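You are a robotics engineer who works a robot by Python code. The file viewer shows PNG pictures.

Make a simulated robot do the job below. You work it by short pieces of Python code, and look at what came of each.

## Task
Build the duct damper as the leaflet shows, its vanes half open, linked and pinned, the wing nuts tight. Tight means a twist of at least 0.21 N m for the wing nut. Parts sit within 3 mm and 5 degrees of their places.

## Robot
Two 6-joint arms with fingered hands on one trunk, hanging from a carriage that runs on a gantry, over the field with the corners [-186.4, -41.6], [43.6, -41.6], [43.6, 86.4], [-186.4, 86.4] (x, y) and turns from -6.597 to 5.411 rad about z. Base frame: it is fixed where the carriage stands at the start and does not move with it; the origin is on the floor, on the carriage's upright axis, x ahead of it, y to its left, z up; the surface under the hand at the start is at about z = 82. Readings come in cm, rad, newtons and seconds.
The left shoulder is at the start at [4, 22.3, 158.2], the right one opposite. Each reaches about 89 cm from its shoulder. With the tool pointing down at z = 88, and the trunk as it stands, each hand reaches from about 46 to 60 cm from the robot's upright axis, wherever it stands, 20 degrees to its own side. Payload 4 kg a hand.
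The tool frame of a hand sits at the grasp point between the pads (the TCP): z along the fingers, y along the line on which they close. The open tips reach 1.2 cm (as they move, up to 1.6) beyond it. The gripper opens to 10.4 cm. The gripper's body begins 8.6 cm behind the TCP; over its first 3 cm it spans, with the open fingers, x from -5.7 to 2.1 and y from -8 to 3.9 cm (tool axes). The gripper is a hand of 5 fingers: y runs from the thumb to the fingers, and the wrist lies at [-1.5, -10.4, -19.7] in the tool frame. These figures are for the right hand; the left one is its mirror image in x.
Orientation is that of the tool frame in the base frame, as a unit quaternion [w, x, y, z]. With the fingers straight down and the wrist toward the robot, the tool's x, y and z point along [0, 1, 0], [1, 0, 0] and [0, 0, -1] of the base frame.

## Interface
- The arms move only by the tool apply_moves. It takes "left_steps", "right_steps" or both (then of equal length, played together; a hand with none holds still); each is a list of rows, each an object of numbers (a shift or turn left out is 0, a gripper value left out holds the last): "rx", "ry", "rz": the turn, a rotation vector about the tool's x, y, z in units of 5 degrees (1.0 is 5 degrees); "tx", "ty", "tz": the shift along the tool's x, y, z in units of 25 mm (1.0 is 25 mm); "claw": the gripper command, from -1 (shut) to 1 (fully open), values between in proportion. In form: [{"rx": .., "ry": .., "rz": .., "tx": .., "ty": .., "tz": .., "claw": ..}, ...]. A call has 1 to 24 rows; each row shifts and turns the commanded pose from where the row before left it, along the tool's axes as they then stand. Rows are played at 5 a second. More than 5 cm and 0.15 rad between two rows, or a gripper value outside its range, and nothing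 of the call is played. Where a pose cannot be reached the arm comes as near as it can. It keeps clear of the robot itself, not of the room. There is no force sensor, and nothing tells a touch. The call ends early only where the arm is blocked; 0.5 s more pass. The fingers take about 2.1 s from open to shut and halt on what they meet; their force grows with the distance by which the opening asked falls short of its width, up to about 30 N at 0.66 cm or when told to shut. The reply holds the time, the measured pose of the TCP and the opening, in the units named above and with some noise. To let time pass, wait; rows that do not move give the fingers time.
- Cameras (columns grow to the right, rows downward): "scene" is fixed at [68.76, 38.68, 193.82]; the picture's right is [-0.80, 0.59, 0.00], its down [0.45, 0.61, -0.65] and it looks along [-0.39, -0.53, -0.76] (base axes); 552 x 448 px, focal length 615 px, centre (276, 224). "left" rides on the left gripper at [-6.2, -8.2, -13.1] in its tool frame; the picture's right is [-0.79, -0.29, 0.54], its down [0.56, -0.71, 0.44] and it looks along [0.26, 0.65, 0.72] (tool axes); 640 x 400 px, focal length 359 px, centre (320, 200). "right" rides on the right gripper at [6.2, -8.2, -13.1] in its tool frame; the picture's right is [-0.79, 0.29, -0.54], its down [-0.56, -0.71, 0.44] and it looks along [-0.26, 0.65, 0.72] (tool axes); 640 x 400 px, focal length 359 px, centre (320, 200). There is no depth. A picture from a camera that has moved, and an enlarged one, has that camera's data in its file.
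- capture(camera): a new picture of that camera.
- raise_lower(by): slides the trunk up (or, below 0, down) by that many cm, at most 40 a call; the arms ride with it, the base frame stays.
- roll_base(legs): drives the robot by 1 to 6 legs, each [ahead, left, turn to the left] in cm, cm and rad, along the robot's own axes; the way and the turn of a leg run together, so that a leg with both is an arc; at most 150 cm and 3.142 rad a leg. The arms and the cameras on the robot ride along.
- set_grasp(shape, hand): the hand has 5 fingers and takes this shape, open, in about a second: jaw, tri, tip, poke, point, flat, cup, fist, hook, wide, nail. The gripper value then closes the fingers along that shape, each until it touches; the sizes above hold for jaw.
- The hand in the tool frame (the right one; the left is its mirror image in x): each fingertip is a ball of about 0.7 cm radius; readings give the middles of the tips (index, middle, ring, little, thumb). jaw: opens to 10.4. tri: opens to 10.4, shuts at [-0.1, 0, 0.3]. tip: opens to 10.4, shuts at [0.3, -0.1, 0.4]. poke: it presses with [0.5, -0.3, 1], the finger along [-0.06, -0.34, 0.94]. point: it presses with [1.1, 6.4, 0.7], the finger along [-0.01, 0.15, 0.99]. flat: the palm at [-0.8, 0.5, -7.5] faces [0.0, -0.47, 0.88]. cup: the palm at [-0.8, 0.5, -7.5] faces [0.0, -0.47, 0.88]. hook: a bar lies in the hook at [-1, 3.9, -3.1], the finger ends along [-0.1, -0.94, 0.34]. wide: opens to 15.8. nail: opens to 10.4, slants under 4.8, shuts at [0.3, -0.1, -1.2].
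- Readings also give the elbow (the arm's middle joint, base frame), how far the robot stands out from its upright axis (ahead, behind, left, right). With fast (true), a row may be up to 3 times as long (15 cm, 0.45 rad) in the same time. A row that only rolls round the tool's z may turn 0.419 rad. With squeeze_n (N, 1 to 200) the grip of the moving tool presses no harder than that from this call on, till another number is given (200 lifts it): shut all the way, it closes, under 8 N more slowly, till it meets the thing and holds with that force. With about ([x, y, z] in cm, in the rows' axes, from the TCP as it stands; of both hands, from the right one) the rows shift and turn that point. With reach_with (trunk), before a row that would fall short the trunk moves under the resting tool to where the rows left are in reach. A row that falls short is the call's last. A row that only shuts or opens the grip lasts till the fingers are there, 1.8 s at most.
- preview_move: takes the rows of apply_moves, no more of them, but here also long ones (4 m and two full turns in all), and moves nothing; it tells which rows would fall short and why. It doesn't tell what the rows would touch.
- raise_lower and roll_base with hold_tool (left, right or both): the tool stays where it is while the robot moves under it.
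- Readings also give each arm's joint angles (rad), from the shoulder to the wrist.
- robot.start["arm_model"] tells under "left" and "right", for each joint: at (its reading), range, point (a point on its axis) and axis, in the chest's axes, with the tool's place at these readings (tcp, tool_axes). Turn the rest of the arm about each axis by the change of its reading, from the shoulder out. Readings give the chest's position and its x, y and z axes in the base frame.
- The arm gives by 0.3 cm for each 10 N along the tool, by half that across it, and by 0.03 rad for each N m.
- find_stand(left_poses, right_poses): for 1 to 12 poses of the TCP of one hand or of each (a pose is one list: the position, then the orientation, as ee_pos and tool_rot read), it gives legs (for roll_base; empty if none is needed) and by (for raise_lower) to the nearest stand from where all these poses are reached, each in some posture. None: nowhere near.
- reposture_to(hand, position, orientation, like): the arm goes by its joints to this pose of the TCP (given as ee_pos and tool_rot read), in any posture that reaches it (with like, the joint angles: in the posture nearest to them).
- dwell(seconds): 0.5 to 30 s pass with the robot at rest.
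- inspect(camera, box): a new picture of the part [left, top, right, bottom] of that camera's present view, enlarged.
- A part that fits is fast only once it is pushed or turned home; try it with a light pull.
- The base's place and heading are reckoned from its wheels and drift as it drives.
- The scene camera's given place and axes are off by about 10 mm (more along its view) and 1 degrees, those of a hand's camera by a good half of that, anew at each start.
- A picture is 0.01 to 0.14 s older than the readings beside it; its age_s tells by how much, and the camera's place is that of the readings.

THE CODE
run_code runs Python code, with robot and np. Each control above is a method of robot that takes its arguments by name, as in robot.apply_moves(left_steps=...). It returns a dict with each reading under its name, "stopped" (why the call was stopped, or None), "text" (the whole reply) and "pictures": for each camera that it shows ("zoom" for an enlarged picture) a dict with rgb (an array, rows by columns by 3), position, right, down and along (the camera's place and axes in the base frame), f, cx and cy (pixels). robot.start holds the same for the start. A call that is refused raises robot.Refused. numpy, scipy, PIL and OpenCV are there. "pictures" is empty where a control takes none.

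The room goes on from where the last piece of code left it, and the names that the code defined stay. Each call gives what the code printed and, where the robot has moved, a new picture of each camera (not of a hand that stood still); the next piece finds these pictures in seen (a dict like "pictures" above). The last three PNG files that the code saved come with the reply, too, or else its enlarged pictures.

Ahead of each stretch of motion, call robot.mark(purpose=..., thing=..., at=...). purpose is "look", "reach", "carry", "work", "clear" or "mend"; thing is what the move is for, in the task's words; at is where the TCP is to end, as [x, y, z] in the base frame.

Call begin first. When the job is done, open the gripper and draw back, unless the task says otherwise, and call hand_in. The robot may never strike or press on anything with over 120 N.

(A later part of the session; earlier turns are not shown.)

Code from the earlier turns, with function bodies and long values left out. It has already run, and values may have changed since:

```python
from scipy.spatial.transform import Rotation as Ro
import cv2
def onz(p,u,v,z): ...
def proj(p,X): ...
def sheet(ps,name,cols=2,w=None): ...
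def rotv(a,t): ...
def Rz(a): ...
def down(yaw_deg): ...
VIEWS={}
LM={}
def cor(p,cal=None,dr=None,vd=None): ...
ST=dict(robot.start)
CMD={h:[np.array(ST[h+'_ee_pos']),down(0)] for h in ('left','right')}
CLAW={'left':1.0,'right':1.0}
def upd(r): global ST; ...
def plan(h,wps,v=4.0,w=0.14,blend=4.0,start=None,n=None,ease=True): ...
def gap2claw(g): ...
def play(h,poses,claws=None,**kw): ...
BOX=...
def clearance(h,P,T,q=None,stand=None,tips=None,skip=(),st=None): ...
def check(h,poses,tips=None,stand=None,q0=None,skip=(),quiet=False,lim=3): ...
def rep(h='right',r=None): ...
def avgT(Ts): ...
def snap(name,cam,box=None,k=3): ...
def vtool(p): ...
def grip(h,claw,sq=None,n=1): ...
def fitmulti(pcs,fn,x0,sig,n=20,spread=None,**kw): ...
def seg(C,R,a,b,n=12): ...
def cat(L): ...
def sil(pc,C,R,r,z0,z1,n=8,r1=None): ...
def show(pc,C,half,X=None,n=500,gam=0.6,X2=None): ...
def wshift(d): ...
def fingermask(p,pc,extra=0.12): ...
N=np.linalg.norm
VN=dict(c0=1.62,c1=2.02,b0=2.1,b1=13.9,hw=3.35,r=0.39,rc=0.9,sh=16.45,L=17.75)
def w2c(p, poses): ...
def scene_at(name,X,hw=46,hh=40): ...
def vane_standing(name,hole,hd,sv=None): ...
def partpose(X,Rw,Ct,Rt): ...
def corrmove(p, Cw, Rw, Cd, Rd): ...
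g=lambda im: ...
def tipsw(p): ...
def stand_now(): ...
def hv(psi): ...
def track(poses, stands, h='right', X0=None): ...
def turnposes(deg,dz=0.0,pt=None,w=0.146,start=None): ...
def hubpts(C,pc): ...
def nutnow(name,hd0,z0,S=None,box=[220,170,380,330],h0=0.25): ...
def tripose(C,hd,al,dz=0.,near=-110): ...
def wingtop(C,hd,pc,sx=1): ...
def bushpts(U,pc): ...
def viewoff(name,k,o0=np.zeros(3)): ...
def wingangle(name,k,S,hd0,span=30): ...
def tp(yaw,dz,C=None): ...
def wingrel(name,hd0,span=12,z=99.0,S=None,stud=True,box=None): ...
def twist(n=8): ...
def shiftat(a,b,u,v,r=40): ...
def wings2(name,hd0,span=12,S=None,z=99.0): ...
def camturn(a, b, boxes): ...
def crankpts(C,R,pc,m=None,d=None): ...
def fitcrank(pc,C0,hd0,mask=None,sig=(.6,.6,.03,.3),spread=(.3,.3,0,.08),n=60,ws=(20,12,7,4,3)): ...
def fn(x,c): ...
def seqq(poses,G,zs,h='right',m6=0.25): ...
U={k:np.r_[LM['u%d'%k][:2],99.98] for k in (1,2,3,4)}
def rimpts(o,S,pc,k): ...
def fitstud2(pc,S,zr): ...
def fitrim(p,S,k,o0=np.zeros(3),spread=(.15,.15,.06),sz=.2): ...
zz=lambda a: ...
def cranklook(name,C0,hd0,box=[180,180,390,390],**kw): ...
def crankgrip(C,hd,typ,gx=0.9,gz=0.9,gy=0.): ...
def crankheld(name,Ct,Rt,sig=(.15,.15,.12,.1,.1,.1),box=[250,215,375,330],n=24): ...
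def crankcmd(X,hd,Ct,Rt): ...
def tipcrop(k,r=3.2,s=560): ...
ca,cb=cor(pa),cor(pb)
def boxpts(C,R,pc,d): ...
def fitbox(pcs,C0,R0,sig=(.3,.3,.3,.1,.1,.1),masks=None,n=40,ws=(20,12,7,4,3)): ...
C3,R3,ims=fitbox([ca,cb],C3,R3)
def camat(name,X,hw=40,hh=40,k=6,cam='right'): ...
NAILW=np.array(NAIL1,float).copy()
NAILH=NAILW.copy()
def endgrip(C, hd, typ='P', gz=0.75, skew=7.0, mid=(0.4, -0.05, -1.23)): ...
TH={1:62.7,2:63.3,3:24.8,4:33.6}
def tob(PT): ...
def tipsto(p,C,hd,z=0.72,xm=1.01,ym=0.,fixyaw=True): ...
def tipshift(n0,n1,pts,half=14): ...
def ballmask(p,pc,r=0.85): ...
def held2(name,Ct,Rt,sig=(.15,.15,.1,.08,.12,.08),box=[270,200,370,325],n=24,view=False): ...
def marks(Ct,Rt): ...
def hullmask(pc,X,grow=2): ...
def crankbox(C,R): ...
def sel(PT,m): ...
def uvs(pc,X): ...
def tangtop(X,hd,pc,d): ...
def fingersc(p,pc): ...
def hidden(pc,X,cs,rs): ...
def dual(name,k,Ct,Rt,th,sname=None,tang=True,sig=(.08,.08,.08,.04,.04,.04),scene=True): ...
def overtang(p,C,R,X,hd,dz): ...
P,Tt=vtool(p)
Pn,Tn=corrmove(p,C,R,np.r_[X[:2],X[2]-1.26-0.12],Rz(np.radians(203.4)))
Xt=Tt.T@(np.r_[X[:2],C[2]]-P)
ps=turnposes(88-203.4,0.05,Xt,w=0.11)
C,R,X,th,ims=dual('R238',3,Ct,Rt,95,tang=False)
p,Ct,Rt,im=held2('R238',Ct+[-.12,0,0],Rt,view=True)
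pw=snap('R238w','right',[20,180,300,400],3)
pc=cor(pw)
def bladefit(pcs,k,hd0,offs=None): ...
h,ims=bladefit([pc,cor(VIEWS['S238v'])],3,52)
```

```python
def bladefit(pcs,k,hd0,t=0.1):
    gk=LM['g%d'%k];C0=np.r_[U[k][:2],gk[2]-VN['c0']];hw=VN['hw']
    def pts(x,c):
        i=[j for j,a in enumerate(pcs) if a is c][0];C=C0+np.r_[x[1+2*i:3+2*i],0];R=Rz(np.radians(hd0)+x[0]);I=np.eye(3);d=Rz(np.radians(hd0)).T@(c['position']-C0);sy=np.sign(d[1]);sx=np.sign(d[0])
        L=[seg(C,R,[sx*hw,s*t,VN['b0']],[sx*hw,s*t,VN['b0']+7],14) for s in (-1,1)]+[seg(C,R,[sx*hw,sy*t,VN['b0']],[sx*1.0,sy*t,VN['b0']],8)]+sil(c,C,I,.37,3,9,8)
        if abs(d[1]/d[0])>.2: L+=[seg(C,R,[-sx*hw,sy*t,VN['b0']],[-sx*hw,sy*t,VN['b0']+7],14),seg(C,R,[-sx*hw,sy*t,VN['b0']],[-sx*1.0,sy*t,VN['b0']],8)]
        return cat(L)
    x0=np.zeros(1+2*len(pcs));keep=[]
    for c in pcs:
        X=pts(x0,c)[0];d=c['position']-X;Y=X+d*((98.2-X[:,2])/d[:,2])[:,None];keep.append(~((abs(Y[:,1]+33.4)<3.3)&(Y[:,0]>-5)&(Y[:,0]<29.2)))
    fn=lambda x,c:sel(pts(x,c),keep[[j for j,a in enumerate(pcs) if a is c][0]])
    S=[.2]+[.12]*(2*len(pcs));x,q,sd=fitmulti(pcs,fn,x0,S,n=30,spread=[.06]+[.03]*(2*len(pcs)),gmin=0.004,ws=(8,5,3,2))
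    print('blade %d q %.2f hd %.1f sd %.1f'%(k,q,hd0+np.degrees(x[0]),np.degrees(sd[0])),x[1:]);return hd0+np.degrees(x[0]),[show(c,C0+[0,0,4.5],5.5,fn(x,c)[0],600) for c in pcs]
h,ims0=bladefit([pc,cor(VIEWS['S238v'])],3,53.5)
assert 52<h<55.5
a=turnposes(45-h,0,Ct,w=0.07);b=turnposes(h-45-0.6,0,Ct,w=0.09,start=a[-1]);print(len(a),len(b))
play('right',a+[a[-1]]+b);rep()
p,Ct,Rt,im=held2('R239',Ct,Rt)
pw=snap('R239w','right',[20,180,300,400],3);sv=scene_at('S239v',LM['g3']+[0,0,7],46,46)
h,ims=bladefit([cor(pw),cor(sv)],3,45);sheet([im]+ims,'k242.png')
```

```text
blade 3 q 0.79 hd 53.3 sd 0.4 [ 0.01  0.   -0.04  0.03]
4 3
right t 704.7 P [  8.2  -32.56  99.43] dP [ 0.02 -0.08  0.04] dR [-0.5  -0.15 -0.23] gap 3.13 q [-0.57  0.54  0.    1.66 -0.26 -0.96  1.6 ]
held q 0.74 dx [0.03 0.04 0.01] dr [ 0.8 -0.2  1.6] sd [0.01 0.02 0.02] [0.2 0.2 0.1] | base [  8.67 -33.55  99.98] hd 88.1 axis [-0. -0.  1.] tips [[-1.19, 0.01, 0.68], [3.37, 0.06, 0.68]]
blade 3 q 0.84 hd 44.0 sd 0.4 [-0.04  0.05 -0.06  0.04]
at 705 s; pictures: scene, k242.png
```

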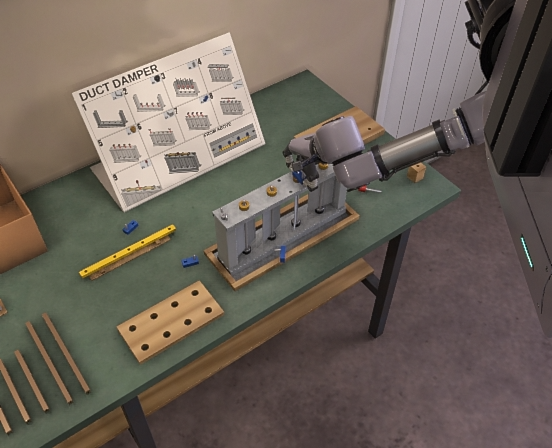

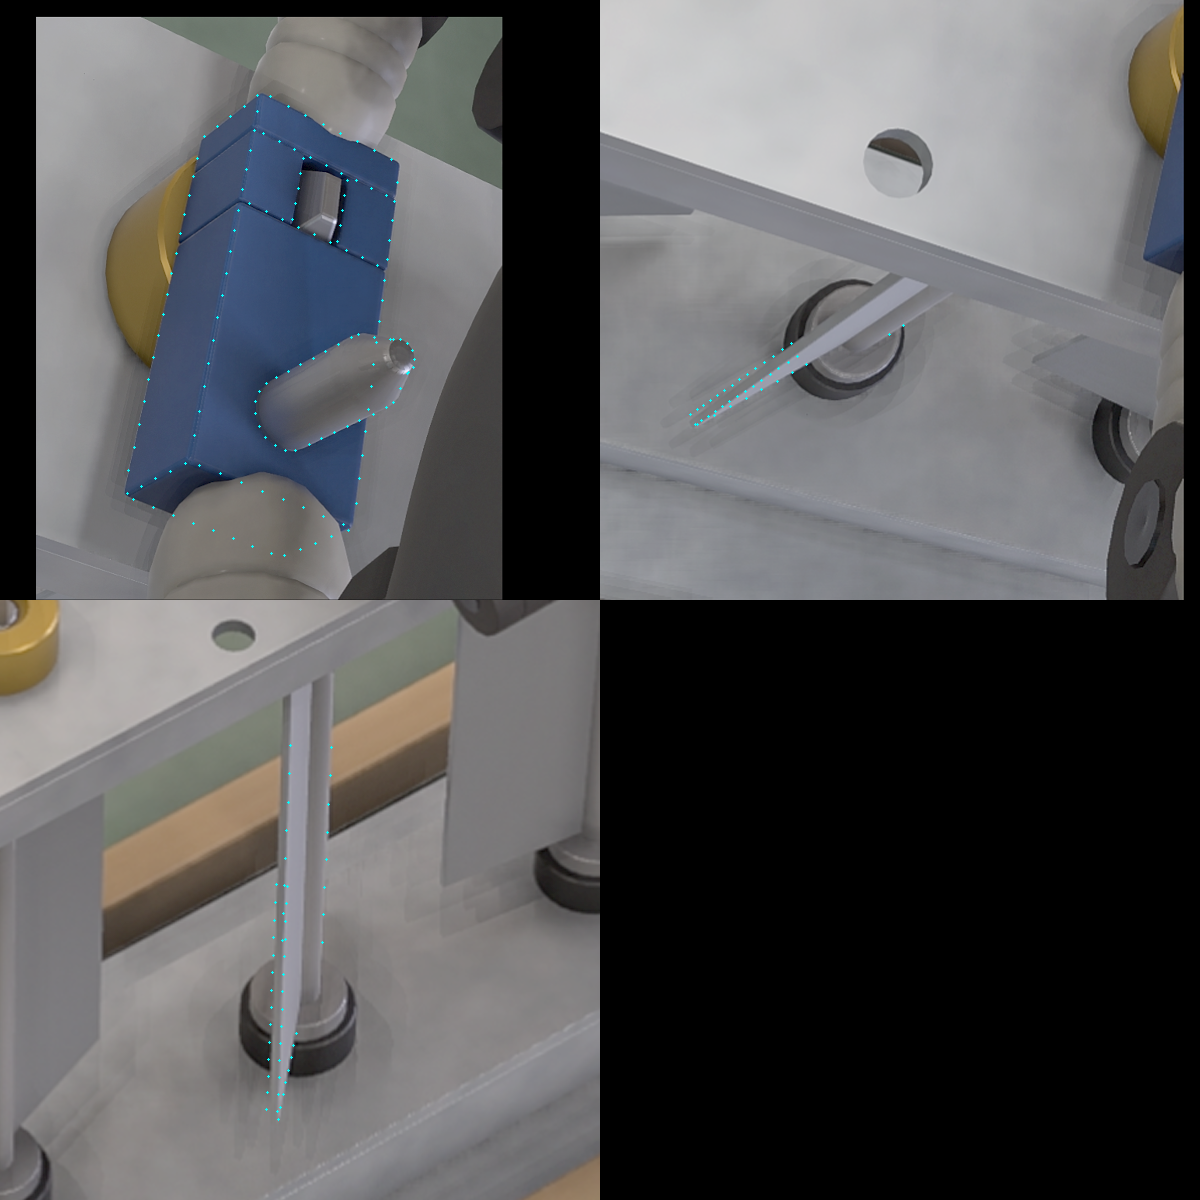

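```python
BOX['crankT3']=([7.8,-34.2,99.9],[9.4,-30.6,101.25]);BOX['pinT3']=([8.3,-31.6,101],[8.95,-31.0,102.7])
TIPW=np.array([[0.84,2.85,0.42],[-1.0,-0.44,-4.76],[-2.64,-0.72,-5.48],[-4.18,-1.05,-6.09],[0.03,-2.9,0.3]]);TIPH=TIPW.copy();TIPH[0,:2]=[.78,2.25];TIPH[4,1]=-2.35
def sidegrip(C,R,a=0.56,b=1.0,mid=(0.42,-0.03,0.36),skew=-8.5):
    hd=np.degrees(np.arctan2(R[1,0],R[0,0]));T=down(hd+skew)@rotv(np.array([1.,0,0]),np.radians(-1.2));return C+R@[1.01,0.788-b,a]-T@np.array(mid),T
Pg,Tg=sidegrip(C3,R3);print(Pg,((Pg+TIPW[[0,4]]@Tg.T)).round(2))
Ct3,Rt3=Tg.T@(C3-Pg),Tg.T@R3
def rolled(E,hd,th):
    # E: point of the pivot edge under the slot centre; th=0 on its side, 90 upright
    R=Rz(np.radians(hd))@rotv(np.array([1.,0,0]),np.radians(th-90));return E-R@[0,.788,0],R
print(rolled(np.array([0,0,0.]),230.7,0)[1].round(2),R3.round(2))
s=stand_now();zs=[146,150,154,158.5];stands=[(s[0],s[1],s[2],z) for z in zs]
for hd_ in (230,210,190):
  for E in ([15,-21.5,82],):
    poses=[(Pg,Tg)]+[partpose(*rolled(np.array(E,float),231+(hd_-231)*f,62*f),Ct3,Rt3) for f in np.linspace(0,1,8)]
    Q,X=track(poses,stands);print(hd_,Q.min(1).round(2),X[3,-1].round(2),X[0,-1].round(2))
    print(clearance('right',*tob(poses[-1]),tips=TIPH)[:4])
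print(clearance('right',*tob((Pg,Tg)),tips=TIPW)[:6]);print(BOX['table'],BOX['vane2'],BOX['vane3'])
```

```text
[ 16.1  -27.63  84.75] [[ 14.55 -30.17  84.39]
 [ 18.26 -25.71  84.39]]
[[-0.63  0.    0.77]
 [-0.77 -0.   -0.63]
 [ 0.   -1.    0.  ]] [[-0.63 -0.    0.77]
 [-0.77  0.02 -0.63]
 [-0.01 -1.   -0.01]]
230 [-9. -9. -9. -9.] [-0.29  0.21  0.5  -2.19 -0.8   3.  ] [-0.63  0.21  1.21 -1.75 -0.72  3.  ]
[(-1.0, 'table', 'f2'), (2.6, 'nest', 'tip0'), (2.7, 'crank3', 'tip0'), (5.0, 'apron', 'tip0')]
210 [-9. -9. -9. -9.] [-0.2   0.08  0.41 -1.83 -0.95  3.  ] [-0.53  0.04  1.19 -1.53 -0.97  3.  ]
[(-0.3, 'table', 'f2'), (3.6, 'nest', 'tip0'), (3.8, 'crank3', 'tip0'), (5.9, 'apron', 'tip0')]
190 [-9. -9. -9. -9.] [-0.05 -0.02  0.28 -1.5  -1.11  3.  ] [-0.38 -0.07  1.12 -1.34 -1.25  3.  ]
[(0.2, 'table', 'tip4'), (4.7, 'crank3', 'tip4'), (4.8, 'nest', 'tip0'), (6.9, 'apron', 'tip0')]
[(-0.6, 'crank3', 'tip0'), (-0.3, 'rail', 'tip0'), (0.2, 'nest', 'tip0'), (0.7, 'vane2', 'f0'), (1.4, 'vane3', 'f0'), (1.6, 'shaft2', 'f0')]
([-32, -83, 78], [230, -18.3, 82.0]) (array([ 12.27, -34.38,  85.09]), array([ 18.97, -32.48,  97.49])) (array([  5.42, -34.75,  85.1 ]), array([ 11.9 , -31.99,  97.5 ]))
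at 705 s; pictures: none, as the robot has not moved
```

```python
def ngrip(C,hd,typ,gz=0.75,xm=1.01):
    sk=-8 if typ in 'PS' else -14
    T=down(hd+dict(P=180,S=0,A=-90,B=90)[typ]+sk)@rotv(np.array([1.,0,0]),np.radians(-1.5));return np.array(C,float)+Rz(np.radians(hd))@[xm,0,gz]-T@np.array([0.40,-0.1,-1.25]),T
G=[(x,y,h) for x in range(5,61,5) for y in range(9,38,4) for h in np.arange(-2.4,-0.1,0.2)];zs=[140,146,152,158,164,170]
import time;t0=time.time()
def allz(poses):
    R_=[]
    for z in zs:
        Q,X=track(poses,[g_+(z,) for g_ in G]);R_.append(np.minimum(Q,-X[:,:,4]-0.25+0.12).min(1))
    return np.array(R_).T
TK={}
TK['roll']=allz([(Pg,Tg)]+[partpose(*rolled(np.array([15,-21.5,82.]),231-26*f,62*f),Ct3,Rt3) for f in np.linspace(0,1,6)])
print(time.time()-t0,len(G))
b=TK['roll'].max(1);i=np.argsort(-b)[:15];print([(G[j][0],G[j][1],round(G[j][2],1),zs[TK['roll'][j].argmax()],round(b[j],2)) for j in i],(b>0.1).sum())
```

```text
16.83786368370056 1152
[(60, 9, np.float64(-2.0), 140, np.float64(-0.01)), (60, 13, np.float64(-2.0), 140, np.float64(-0.03)), (60, 17, np.float64(-2.0), 140, np.float64(-0.04)), (60, 21, np.float64(-2.0), 140, np.float64(-0.05)), (60, 25, np.float64(-2.0), 140, np.float64(-0.05)), (55, 9, np.float64(-2.0), 140, np.float64(-0.13)), (60, 9, np.float64(-2.2), 146, np.float64(-0.13)), (55, 25, np.float64(-2.0), 140, np.float64(-0.13)), (55, 13, np.float64(-2.0), 140, np.float64(-0.13)), (60, 13, np.float64(-2.2), 146, np.float64(-0.14)), (55, 21, np.float64(-2.0), 140, np.float64(-0.14)), (55, 17, np.float64(-2.0), 140, np.float64(-0.14)), (55, 29, np.float64(-2.0), 140, np.float64(-0.18)), (60, 21, np.float64(-2.2), 140, np.float64(-0.19)), (60, 17, np.float64(-2.2), 140, np.float64(-0.19))] 0
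at 705 s; pictures: none, as the robot has not moved
```

```python
def vbox(k,h):
    e=np.abs(hv(h)[:2])*3.45+0.15;c=U[k][:2];return (np.r_[c-e,85.1],np.r_[c+e,97.5])
print(hv(30));BOX['vane3']=vbox(3,45)
Pg,Tg=sidegrip(C3,R3,a=0.44,b=1.1);Ct3,Rt3=Tg.T@(C3-Pg),Tg.T@R3;print(Pg,((Pg+TIPW[[0,4]]@Tg.T)).round(2))
s=stand_now();zs=[146,150,154,158.5,162];stands=[(s[0],s[1],s[2],z) for z in zs]
for hd_,E in ((300,[17,-20.8,82]),(315,[17,-21.3,82]),(330,[17,-21.8,82])):
    poses=[(Pg,Tg)]+[partpose(*rolled(np.array(E,float),231+(hd_-231)*f,20*f),Ct3,Rt3) for f in np.linspace(0,1,12)]
    Cu,Ru=rolled(np.array(E,float),hd_,90);ng=ngrip(Cu,hd_,'S')
    Q,X=track(poses+[ng],stands);print(hd_,Q.min(1).round(2),X[3,-2].round(2),X[3,-1].round(2),Cu)
    print(clearance('right',*tob(poses[-1]),tips=TIPH,skip=('crank3',))[:4]);print(clearance('right',*tob(ng),tips=NAILW,skip=('crank3',))[:4])
poses=[tob(ngrip(U[4],h,'S')) for h in np.arange(33,100,6)];check('right',poses,tips=NAILH,q0=np.array([-0.46,1.03,0,1.18,2.06,-1.01,-1.89]))
```

```text
[ 0.15 -0.99  0.  ]
[ 16.01 -27.56  84.85] [[ 14.45 -30.1   84.49]
 [ 18.17 -25.64  84.49]]
300 [ 0.18  0.18 -9.   -9.   -9.  ] [-0.37  0.39  0.96 -2.03  0.03  3.  ] [-0.29  0.27  0.8  -1.71 -0.16  2.38] [ 16.32 -21.19  82.  ]
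[(0.4, 'table', 'tip4'), (1.2, 'nest', 'f3'), (2.9, 'rail', 'f3'), (2.9, 'vane3', 'f3')]
[(-0.2, 'nest', 'nailj'), (-0.0, 'table', 'tip4'), (2.7, 'rail', 'nailj'), (3.5, 'apron', 'nailj')]
315 [ 0.19 -9.   -9.   -9.   -9.  ] [-0.25  0.32  0.71 -0.76  0.39  1.47] [-0.27  0.19  0.96 -0.07 -0.08  0.46] [ 16.44 -21.86  82.  ]
[(0.4, 'table', 'tip4'), (0.8, 'nest', 'f3'), (1.4, 'vane3', 'palm'), (1.7, 'rail', 'f3')]
[(-0.0, 'nest', 'nailj'), (-0.0, 'table', 'tip4'), (2.0, 'rail', 'f3'), (3.5, 'vane2', 'f3')]
330 [-9. -9. -9. -9. -9.] [-0.14  0.37  0.52 -0.95  0.63  1.42] [-0.22  0.26  0.74 -0.69  0.22  0.91] [ 16.61 -22.48  82.  ]
[(0.3, 'nest', 'f3'), (0.4, 'table', 'tip4'), (1.0, 'rail', 'f3'), (1.0, 'vane3', 'palm')]
[(-0.0, 'table', 'tip4'), (0.2, 'nest', 'f3'), (1.4, 'rail', 'f3'), (2.6, 'vane2', 'f3')]
rows 12 ikerr 0.00 maxdq 0.09 qend [-0.07  0.81  0.    1.09  1.24 -1.76 -2.62] min|q6| 1.05 margin 0.25(j6) [(-0.1, 'bush4', 'tip4', 0), (0.0, 'shaft4', 'tip4', 1), (0.3, 'pinT3', 'f3', 7), (0.5, 'nutL', 'nailj', 0), (0.9, 'crankT3', 'nailj', 0)]
at 705 s; pictures: none, as the robot has not moved
```

```python
for uv,z in (((572,128),83.4),((850,500),83.4),((540,8),84.2),((850,432),84.2),((178,0),83.4),((630,700),83.4),((0,60),83.4),((420,700),83.4)):
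    print(uv,onz(ca,uv[0]/1.3,uv[1]/1.3,z))
Pg,Tg=sidegrip(C3,R3,a=0.47,b=1.15);Ct3,Rt3=Tg.T@(C3-Pg),Tg.T@R3
E3=np.array([17.3,-21.6,82.]);poses=[(Pg,Tg)]+[partpose(*rolled(E3,231,th_),Ct3,Rt3) for th_ in (0,10,20,30)]
Cu,Ru=rolled(E3,231,90);ng=ngrip(Cu,231,'S');print(Cu)
for ps_,tp in ((poses,TIPH),([ng],NAILW)):
    check('right',[tob(a) for a in ps_],tips=tp,q0=np.array([0.01,0.12,0,0.71,-0.67,-0.99,2.21]),skip=('crank3',))
P0,T0=CMD['right'];Pgb,Tgb=tob((Pg,Tg));Pa=P0+[0,0,4.2]
ps=plan('right',[(np.array([14,-24,103.]),Tgb),(Pgb+[0,2.5,9],Tgb),(Pgb+[0.1,0.15,2.0],Tgb)],v=3.5,w=0.12,blend=5,start=(Pa,T0))
check('right',ps,tips=TIPW)
```

```text
(572, 128) [ 17.58 -30.42  83.4 ]
(850, 500) [ 12.89 -30.66  83.4 ]
(540, 8) [ 18.61 -30.59  84.2 ]
(850, 432) [ 13.36 -30.81  84.2 ]
(178, 0) [ 20.4  -28.32  83.4 ]
(630, 700) [ 12.33 -28.33  83.4 ]
(0, 60) [ 20.51 -26.98  83.4 ]
(420, 700) [ 13.34 -27.06  83.4 ]
[ 16.69 -21.1   82.  ]
rows 5 ikerr 2.36 maxdq 0.28 qend [-0.28  0.08  0.    0.83 -1.29 -0.66  3.  ] min|q6| 0.66 margin 0.00(j7) [(0.2, 'rail', 'tip0', 0), (0.4, 'nest', 'tip0', 0), (0.4, 'table', 'tip4', 1), (0.9, 'vane2', 'f0', 0), (1.7, 'shaft2', 'f0', 0)]
rows 1 ikerr 0.01 maxdq 0.09 qend [-0.06  0.04  0.    0.74 -0.76 -0.99  2.3 ] min|q6| 0.99 margin 0.44(j2) [(-0.0, 'table', 'tip4', 0), (0.5, 'nest', 'nailj', 0)]
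rows 12 ikerr 0.00 maxdq 0.18 qend [-0.07  0.12  0.    0.99 -0.59 -1.14  2.1 ] min|q6| 1.13 margin 0.42(j6) [(0.5, 'pinT3', 'tip0', 2), (0.7, 'toprail', 'palm', 11), (0.8, 'crank3', 'tip0', 11), (0.9, 'vane2', 'f0', 11), (1.1, 'crankT3', 'tip0', 1)]
at 705 s; pictures: none, as the robot has not moved
```

```python
robot.mark(purpose='clear',thing='blue crank on tang 3',at=[8.2,-32.5,104.6])
P0,T0=CMD['right'];grip('right',gap2claw(4.6))
Pa=P0+[0,0,5.2];play('right',plan('right',[(Pa,T0)],v=2.2))
robot.mark(purpose='mend',thing='the blue crank that slipped and lies on its side',at=[16.1,-27.6,84.9])
upd(robot.set_grasp(shape='tip',hand='right'));CLAW['right']=1
ps=plan('right',[(np.array([14,-24,104.]),Tgb),(Pgb+[0,2.5,9],Tgb),(Pgb+[0.1,0.25,1.8],Tgb)],v=3.5,w=0.12,blend=5)
play('right',ps,[gap2claw(4.4)]*len(ps));rep();print(ST['right_fingertips'])
p=snap('R240','right',[210,190,400,380],4);sv=snap('S240','scene',[255,232,335,282],6)
C3n,R3n,ims=fitbox([cor(p)],C3,R3,sig=(.2,.2,.03,.01,.01,.05),masks=[fingermask(p,cor(p))])
print(((tipsw(p)[[0,4]]-C3n)@R3n).round(2))
sheet([g(p['rgb']),ims[0],g(sv['rgb'])],'k243.png')
```

```text
right t 711.3 P [ 16.25 -27.35  86.69] dP [ 0.09 -0.04 -0.01] dR [0.17 0.1  0.01] gap 4.37 q [-0.07  0.12  0.    0.97 -0.59 -1.14  2.1 ]
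[[0.85, 2.84, 0.32], [-1.0, -0.4, -4.69], [-2.63, -0.65, -5.55], [-4.25, -1.05, -6.15], [0.05, -2.86, 0.28]]
box q 0.77 [ 16.6  -26.75  84.22] x [-0.64 -0.77 -0.  ] z [ 0.77 -0.64 -0.01] hd -129.7 [0.02 0.01 0.03 0.01 0.01 0.  ]
[[ 3.64 -2.23  0.51]
 [-2.11 -2.13  0.52]]
at 711 s; pictures: scene, right, k243.png
```

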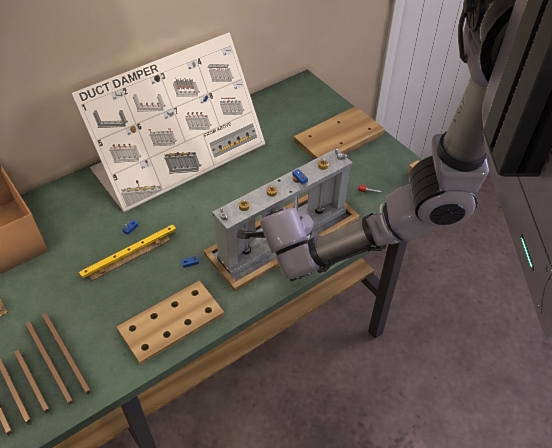

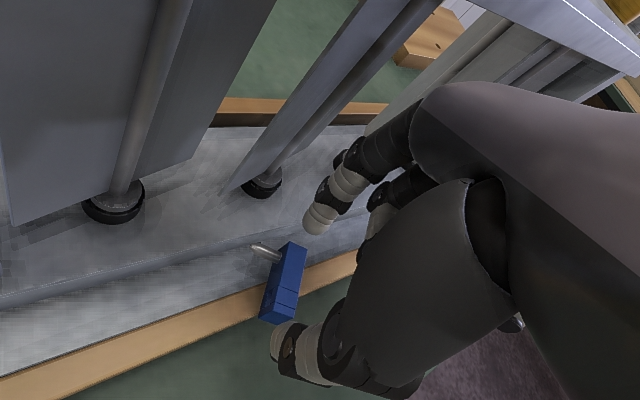

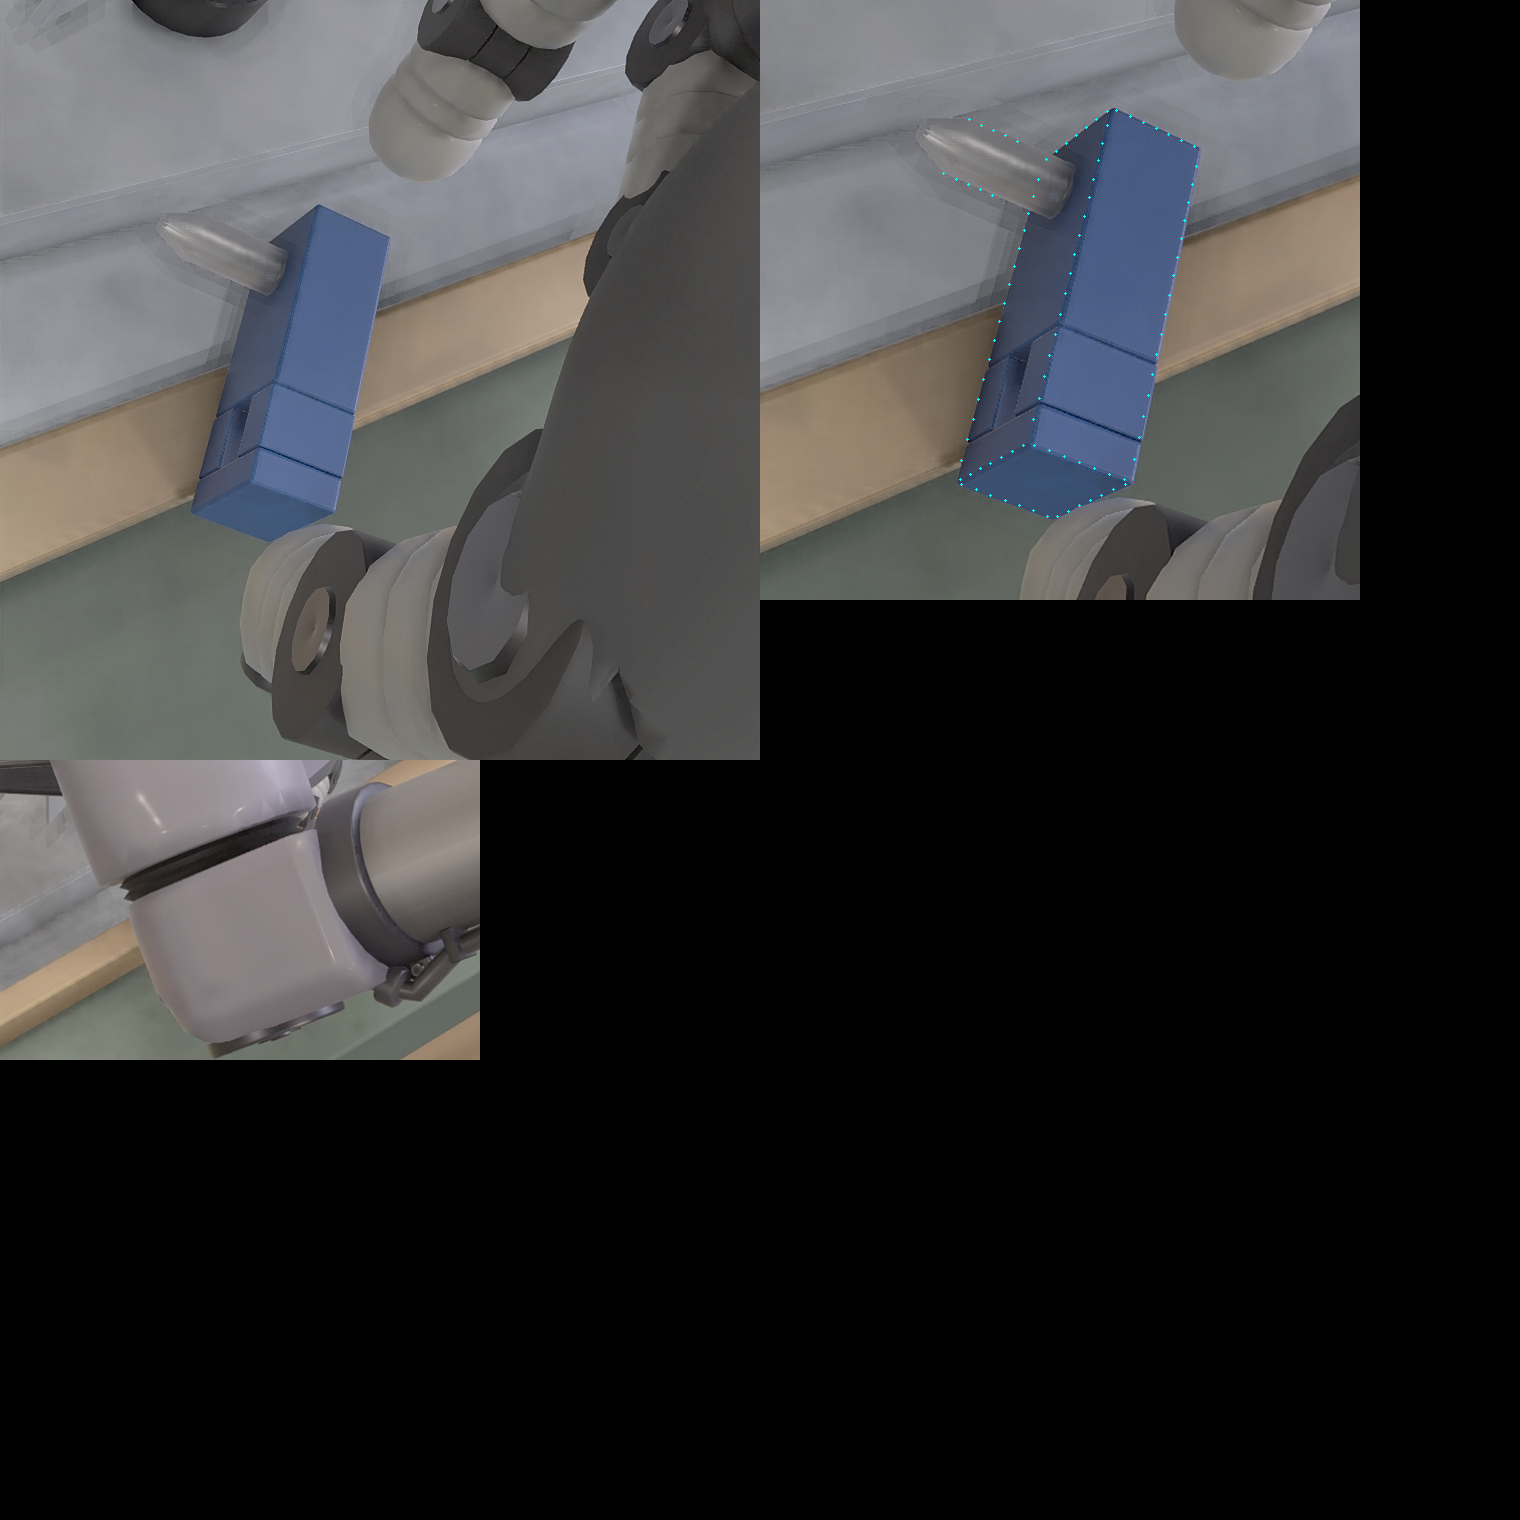

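```python
C3,R3=C3n,R3n
d=R3@np.array([0.08,1.86,-0.02]);P,Tt=vtool(p);Pn,Tn=w2c(p,[(P+d,Tt)])[0]
play('right',plan('right',[(Pn+[0,0,1.2],Tn),(Pn,Tn)],v=0.8,blend=.5))
grip('right',-1,4,2);rep();print(ST['right_fingertips'][0],ST['right_fingertips'][4])
p=snap('R241','right',[240,200,380,340],5)
def sidemask(p,pc):
    P,Tt=vtool(p);t=tipsw(p);cs=[t[4]+Tt@(np.array([0.05,-0.6,-0.9])*k) for k in (0,.5,1,1.5,2,2.5)]
    uv=[proj(pc,c) for c in cs];rr=[0.85*pc['f']/((c-pc['position'])@pc['along']) for c in cs]
    return lambda q: np.any([np.hypot(q[:,0]-a[0],q[:,1]-a[1])<b for a,b in zip(uv,rr)],0)
C3n,R3n,ims=fitbox([cor(p)],C3,R3,sig=(.2,.2,.05,.03,.03,.05),masks=[sidemask(p,cor(p))])
print(((tipsw(p)[[0,4]]-C3n)@R3n).round(2))
sheet([g(p['rgb']),ims[0]],'k244.png')
```

```text
right t 714.1 P [ 16.23 -27.49  84.62] dP [ 0.15 -0.15 -0.23] dR [ 0.16  0.06 -0.  ] gap 3.18 q [-0.02  0.12  0.    0.83 -0.62 -1.06  2.15]
[0.84, 2.35, 0.43] [-0.13, -2.27, 0.27]
box q 0.71 [ 16.67 -26.75  84.21] x [-0.61 -0.79 -0.01] z [ 0.79 -0.61  0.01] hd -128.0 [0.03 0.01 0.04 0.01 0.01 0.  ]
[[ 3.35 -0.05  0.51]
 [-1.37 -0.08  0.35]]
at 714 s; pictures: scene, right, k244.png
```

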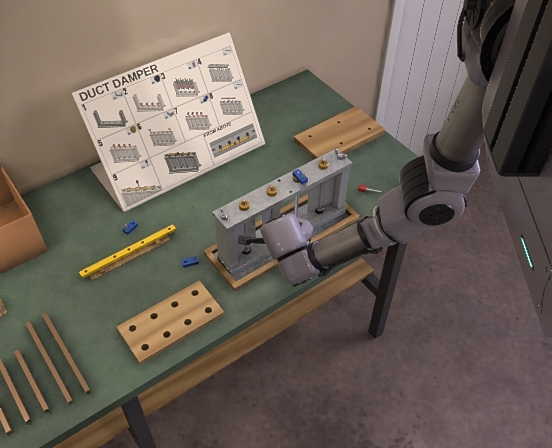

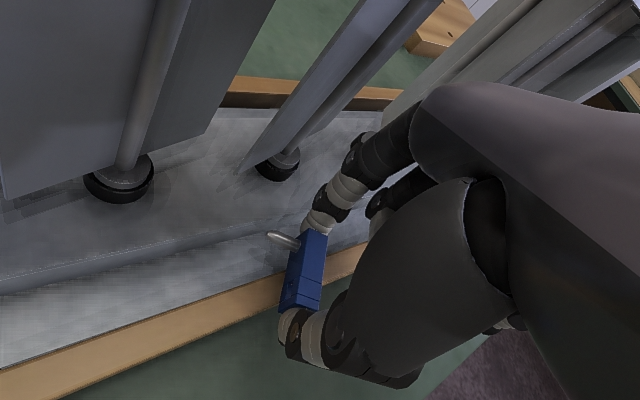

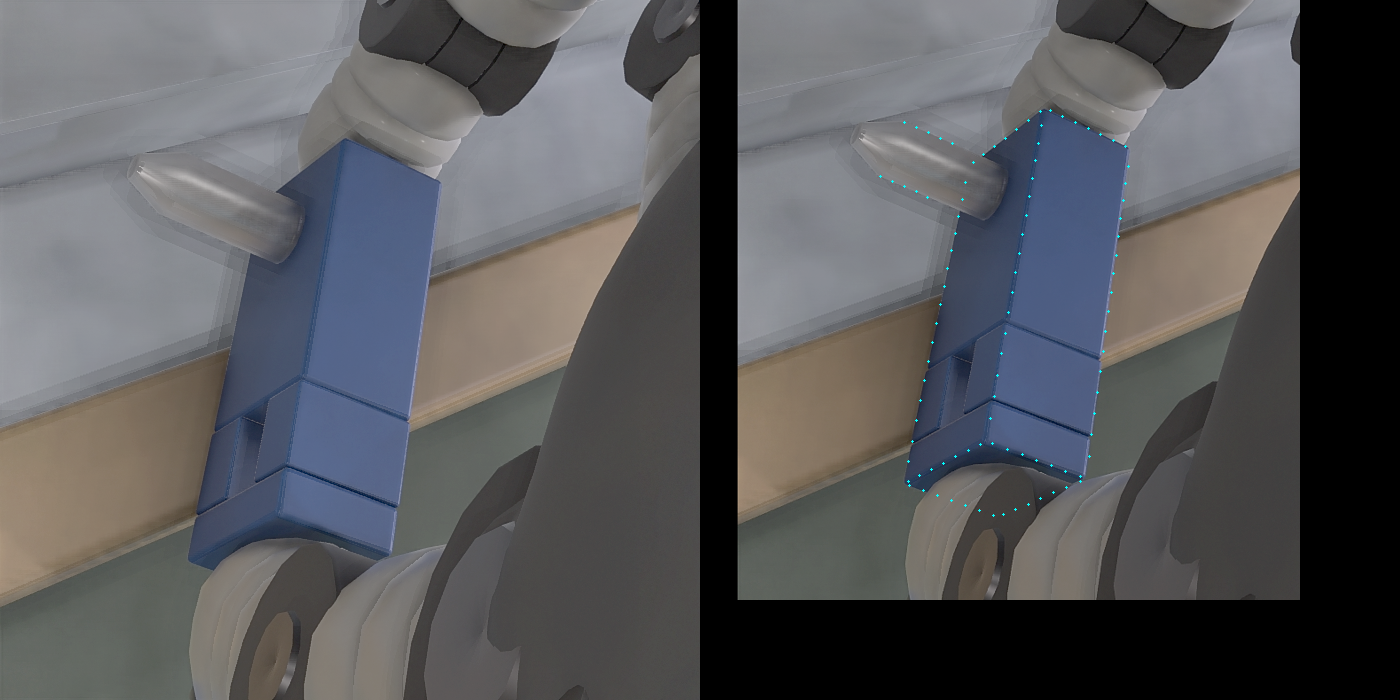

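```python
P,Tt=vtool(p);Ct3,Rt3=Tt.T@(C3n-P),Tt.T@R3n
def rolledcmd(E,hd,th): return tob(partpose(*rolled(np.array(E,float),hd,th),Ct3,Rt3))
E3=np.array([17.3,-21.5,82.]);P0,T0=CMD['right'];Pe,Te=rolledcmd(E3+[0,0,0.45],232,20)
ps=plan('right',[(P0+[0.1,0.15,0.8],T0),(P0+[0.6,4.2,0.7],avgT([T0,Te])),(Pe+[0,-0.3,0.6],Te),(Pe,Te)],v=1.5,w=0.06,blend=1.2)
check('right',ps,tips=TIPH,skip=('crank3',))
play('right',ps);rep()
p=snap('R242','right',[240,200,380,340],5);P,Tt=vtool(p)
C3n,R3n,ims=fitbox([cor(p)],P+Tt@Ct3,Tt@Rt3,sig=(.15,.15,.15,.15,.15,.1),masks=[sidemask(p,cor(p))],n=60)
print(((tipsw(p)[[0,4]]-C3n)@R3n).round(2),'theta',np.degrees(np.arcsin(R3n[2,2])))
sheet([g(p['rgb']),ims[0]],'k245.png')
```

```text
rows 9 ikerr 0.01 maxdq 0.09 qend [-0.24  0.05  0.    0.93 -0.96 -0.79  2.65] min|q6| 0.79 margin 0.35(j7) [(0.7, 'table', 'tip4', 8), (0.8, 'rail', 'tip0', 0), (1.0, 'nest', 'tip0', 0), (1.3, 'vane2', 'f0', 0), (1.5, 'toprail', 'palm', 0)]
right t 716.3 P [ 16.61 -22.    83.59] dP [ 0.07 -0.02 -0.02] dR [-0.07 -0.02 -0.  ] gap 3.13 q [-0.24  0.05  0.    0.92 -0.96 -0.79  2.66]
box q 0.41 [ 17.3  -21.49  83.05] x [-0.63 -0.77  0.1 ] z [ 0.78 -0.61  0.14] hd -129.1 [0.03 0.02 0.07 0.01 0.01 0.  ]
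[[ 3.35  0.02  0.34]
 [-1.38 -0.43  0.34]] theta 8.070684503049662
at 716 s; pictures: scene, right, k245.png
```

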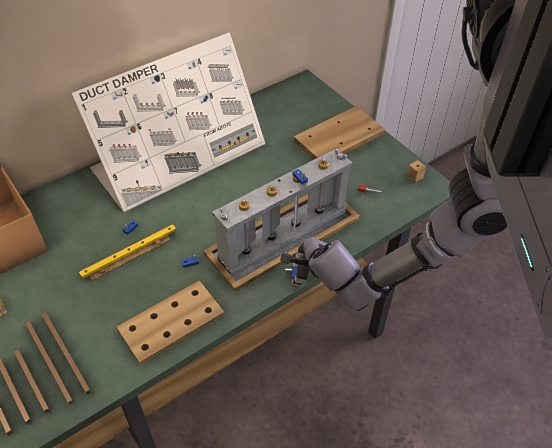

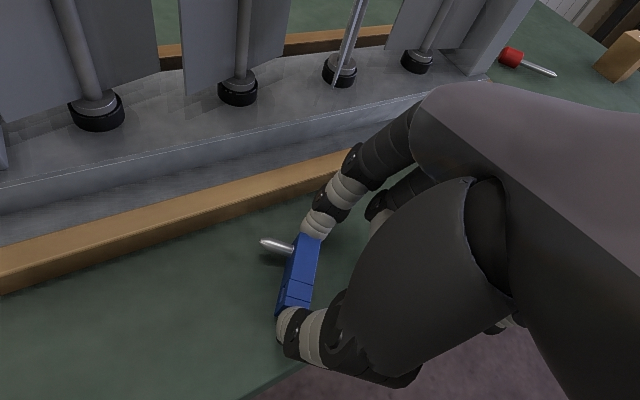

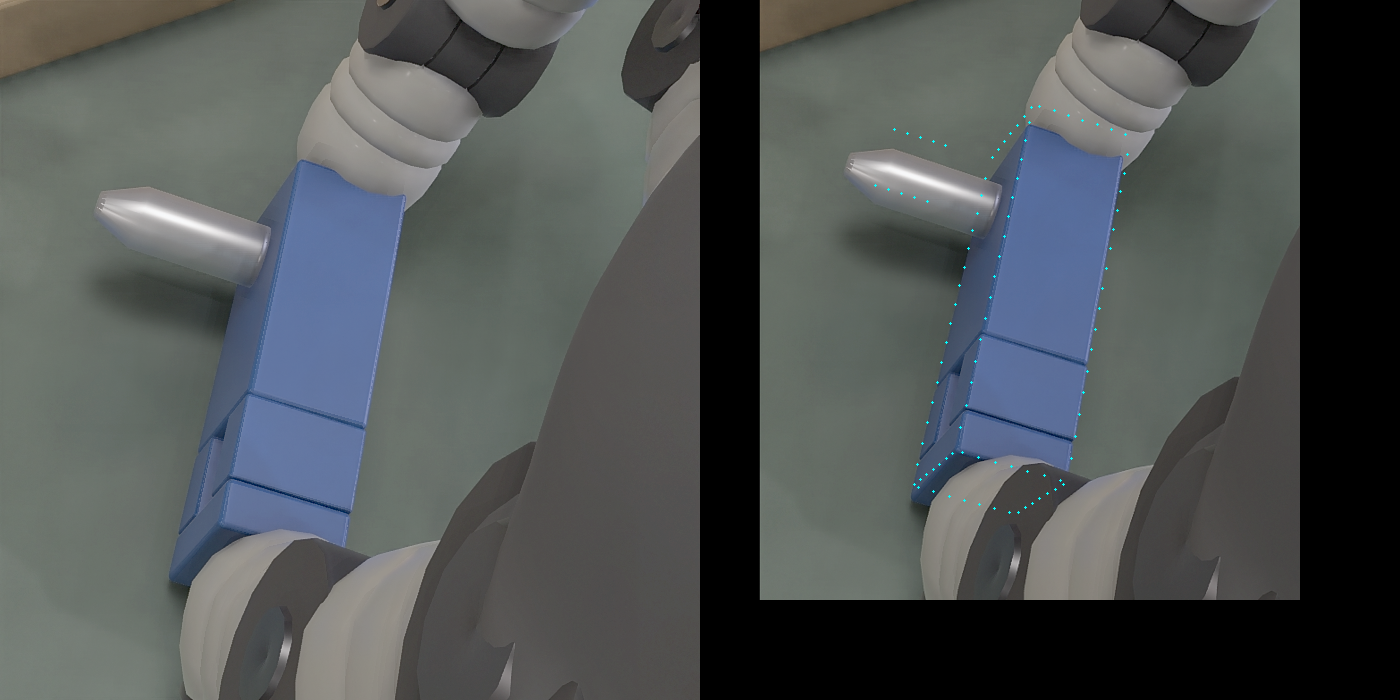

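```python
sv=scene_at('S242',np.array([16.8,-22.5,83]),22,22);pc=cor(p)
uv=np.array([[301,160],[405,196],[221,525],[170,579]]);Xc=np.array([[2.8,-.788,1.075],[2.8,-.788,0],[-.781,-.788,1.075],[-.781,.788,1.075]])
uv=np.r_[uv,[[250,392],[365,426],[230,478],[350,511],[102,204]]];Xc=np.r_[Xc,[[.371,-.788,1.075],[.371,-.788,0],[-.371,-.788,1.075],[-.371,-.788,0],[2.104,0,2.658]]]
from scipy.optimize import least_squares
def pnp2(pc,uv,Xc,C0,R0):
    f=lambda x:(uvs(pc,C0+x[:3]+Xc@(Ro.from_rotvec(x[3:]).as_matrix()@R0).T)-uv).ravel();r=least_squares(f,np.zeros(6));print('rms',np.sqrt(np.mean(r.fun**2)).round(2));return C0+r.x[:3],Ro.from_rotvec(r.x[3:]).as_matrix()@R0
C3n,R3n=pnp2(pc,uv,Xc,C3n,R3n)
C3n,R3n,ims=fitbox([pc],C3n,R3n,sig=(.08,.08,.08,.05,.05,.05),masks=[sidemask(p,pc)],n=10,ws=(6,4,3))
print(((tipsw(p)[[0,4]]-C3n)@R3n).round(2),'theta',np.degrees(np.arcsin(R3n[2,2])),[(C3n+R3n@[x,.788,z])[2].round(2) for x in(-.78,2.8) for z in (0,1.08)],tipsw(p)[[0,4]])
cs=cor(sv);sheet([ims[0],show(cs,C3n+R3n@[1,0,.8],3,boxpts(C3n,R3n,cs,R3n.T@(cs['position']-C3n))[0],600)],'k246.png')
```

```text
rms 1.64
box q 0.68 [ 17.26 -21.49  82.73] x [-0.63 -0.77 -0.02] z [ 0.76 -0.63  0.15] hd -129.3 [0.02 0.02 0.05 0.01 0.01 0.  ]
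[[ 3.29 -0.66  0.48]
 [-1.46 -0.57  0.39]] theta 8.84981676667896 [np.float64(81.97), np.float64(82.14), np.float64(81.9), np.float64(82.07)] [[ 15.46 -24.28  83.4 ]
 [ 18.41 -20.56  83.39]]
at 716 s; pictures: k246.png
```

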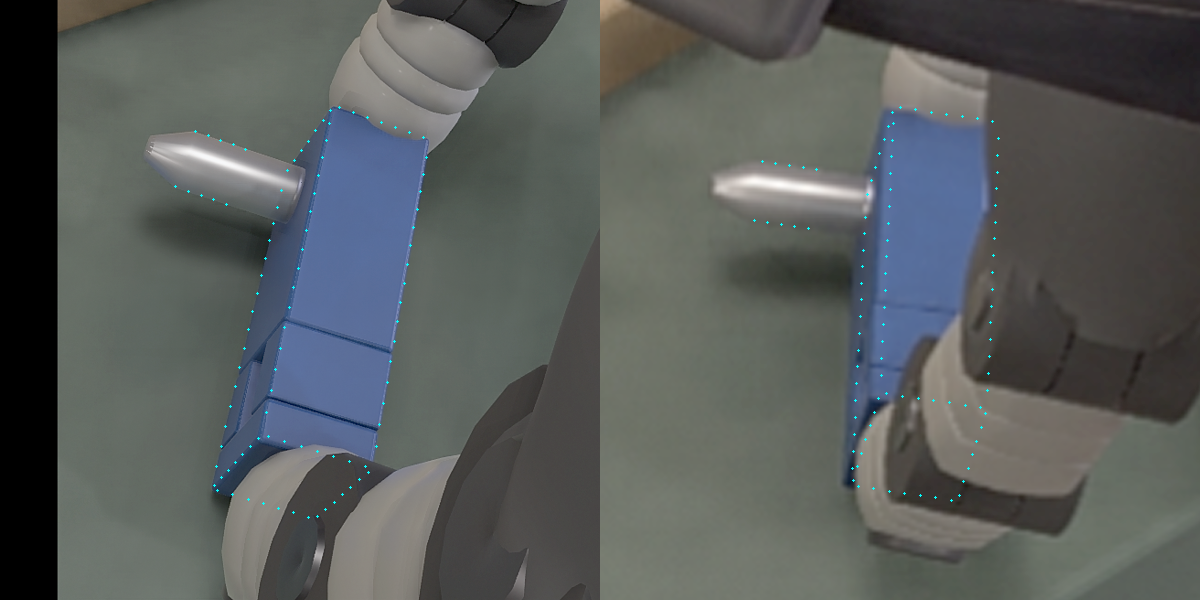

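```python
ub=-np.r_[R3n[:2,2],0];ub/=N(ub);P0,T0=CMD['right']
arc=[(0.2,-0.05),(0.5,-0.17),(0.8,-0.35),(1.02,-0.53)]
play('right',[(P0+wshift(ub*u_+[0,0,w_]),T0) for u_,w_ in arc]);rep()
p=snap('R243','right',[240,200,380,340],5);sv=scene_at('S243',np.array([16.3,-22.,83]),22,22)
sheet([g(p['rgb']),cv2.resize(g(sv['rgb']),(700,700))],'k247.png')
```

```text
right t 717.5 P [ 15.84 -21.47  83.17] dP [ 0.08 -0.13  0.08] dR [-0.09 -0.17 -0.15] gap 3.14 q [-0.25  0.06  0.    0.91 -0.98 -0.78  2.69]
at 718 s; pictures: scene, right, k247.png
```

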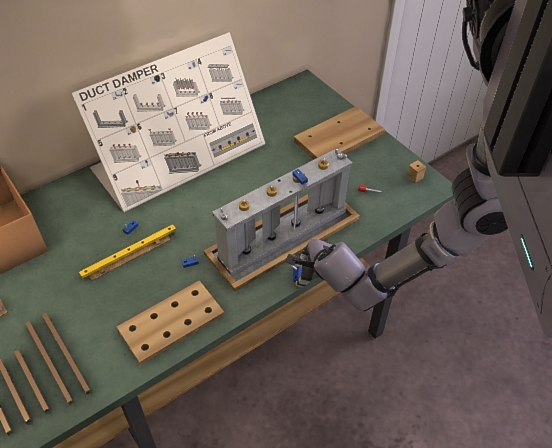

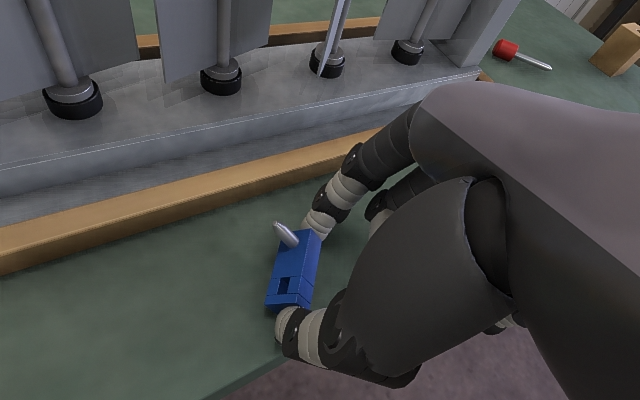

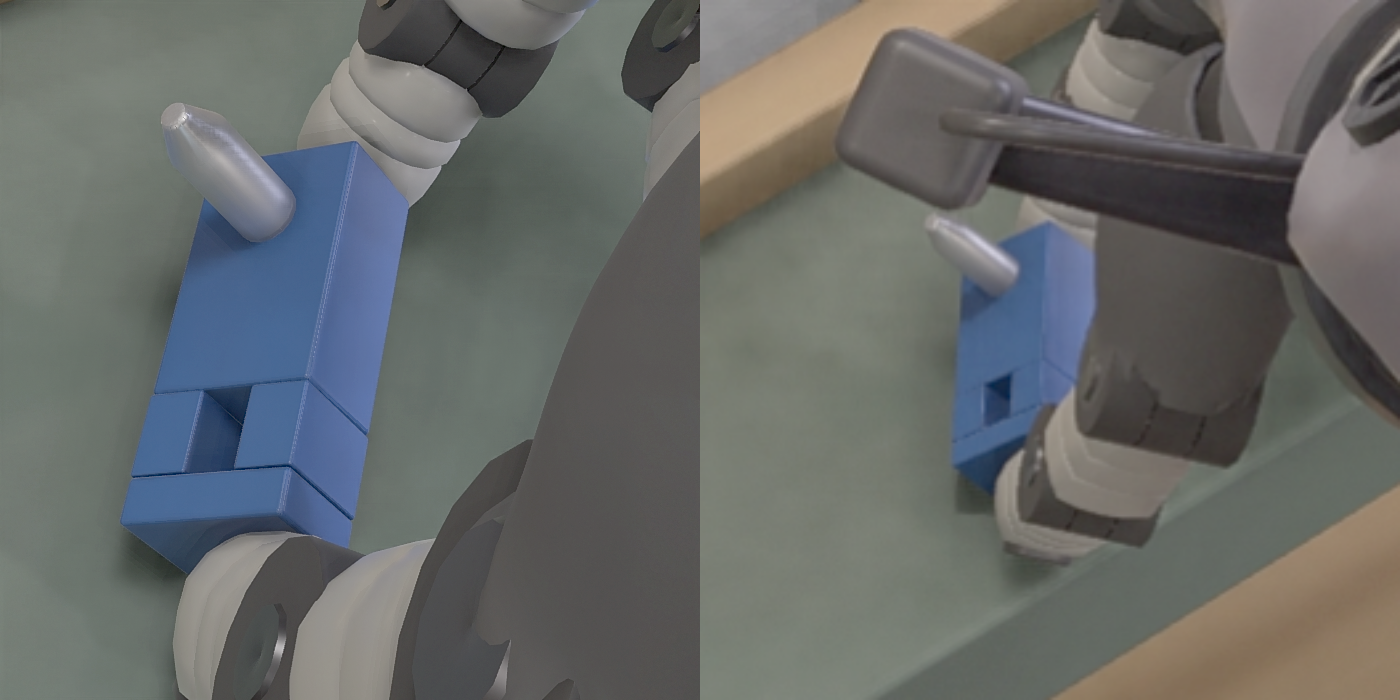

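```python
pc=cor(p)
uv=np.array([[356,142],[409,205],[281,514],[122,522],[310,378],[368,433],[155,393],[292,467],[176,114]]);Xc=np.array([[2.8,-.788,1.075],[2.8,-.788,0],[-.781,-.788,1.075],[-.781,.788,1.075],[.371,-.788,1.075],[.371,-.788,0],[.371,.788,1.075],[-.371,-.788,1.075],[2.104,0,2.658]])
C3m,R3m=pnp2(pc,uv,Xc,*rolled(E3,231,50))
print(C3m,R3m.round(2),((tipsw(p)[[0,4]]-C3m)@R3m).round(2),'theta',np.degrees(np.arcsin(R3m[2,2])),[(C3m+R3m@[x,.788,0]).round(2) for x in(-.78,2.8)],tipsw(p)[[0,4]])
```

```text
rms 2.12
[ 16.83 -21.22  82.47] [[-0.64  0.59  0.5 ]
 [-0.77 -0.48 -0.41]
 [ 0.   -0.65  0.76]] [[ 3.32 -0.37  0.34]
 [-1.4  -0.43  0.27]] theta 49.59668730946169 [array([ 17.79, -21.  ,  81.96]), array([ 15.51, -23.76,  81.96])] [[ 14.68 -23.75  82.97]
 [ 17.6  -20.04  82.95]]
at 718 s; pictures: none, as the robot has not moved
```

```python
P0,T0=CMD['right']
play('right',[(P0+wshift(ub*u_+[0,0,w_]),T0) for u_,w_ in ((0.18,-0.08),(0.33,-0.15))])
grip('right',gap2claw(4.6));rep()
p=snap('R244','right',[230,200,380,340],5);sheet([g(p['rgb'])],'k248.png')
```

```text
right t 719.6 P [ 15.55 -21.32  83.09] dP [ 0.04 -0.2   0.16] dR [-0.41  0.09 -0.09] gap 4.85 q [-0.26  0.05  0.    0.9  -1.   -0.77  2.71]
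at 720 s; pictures: scene, right, k248.png
```

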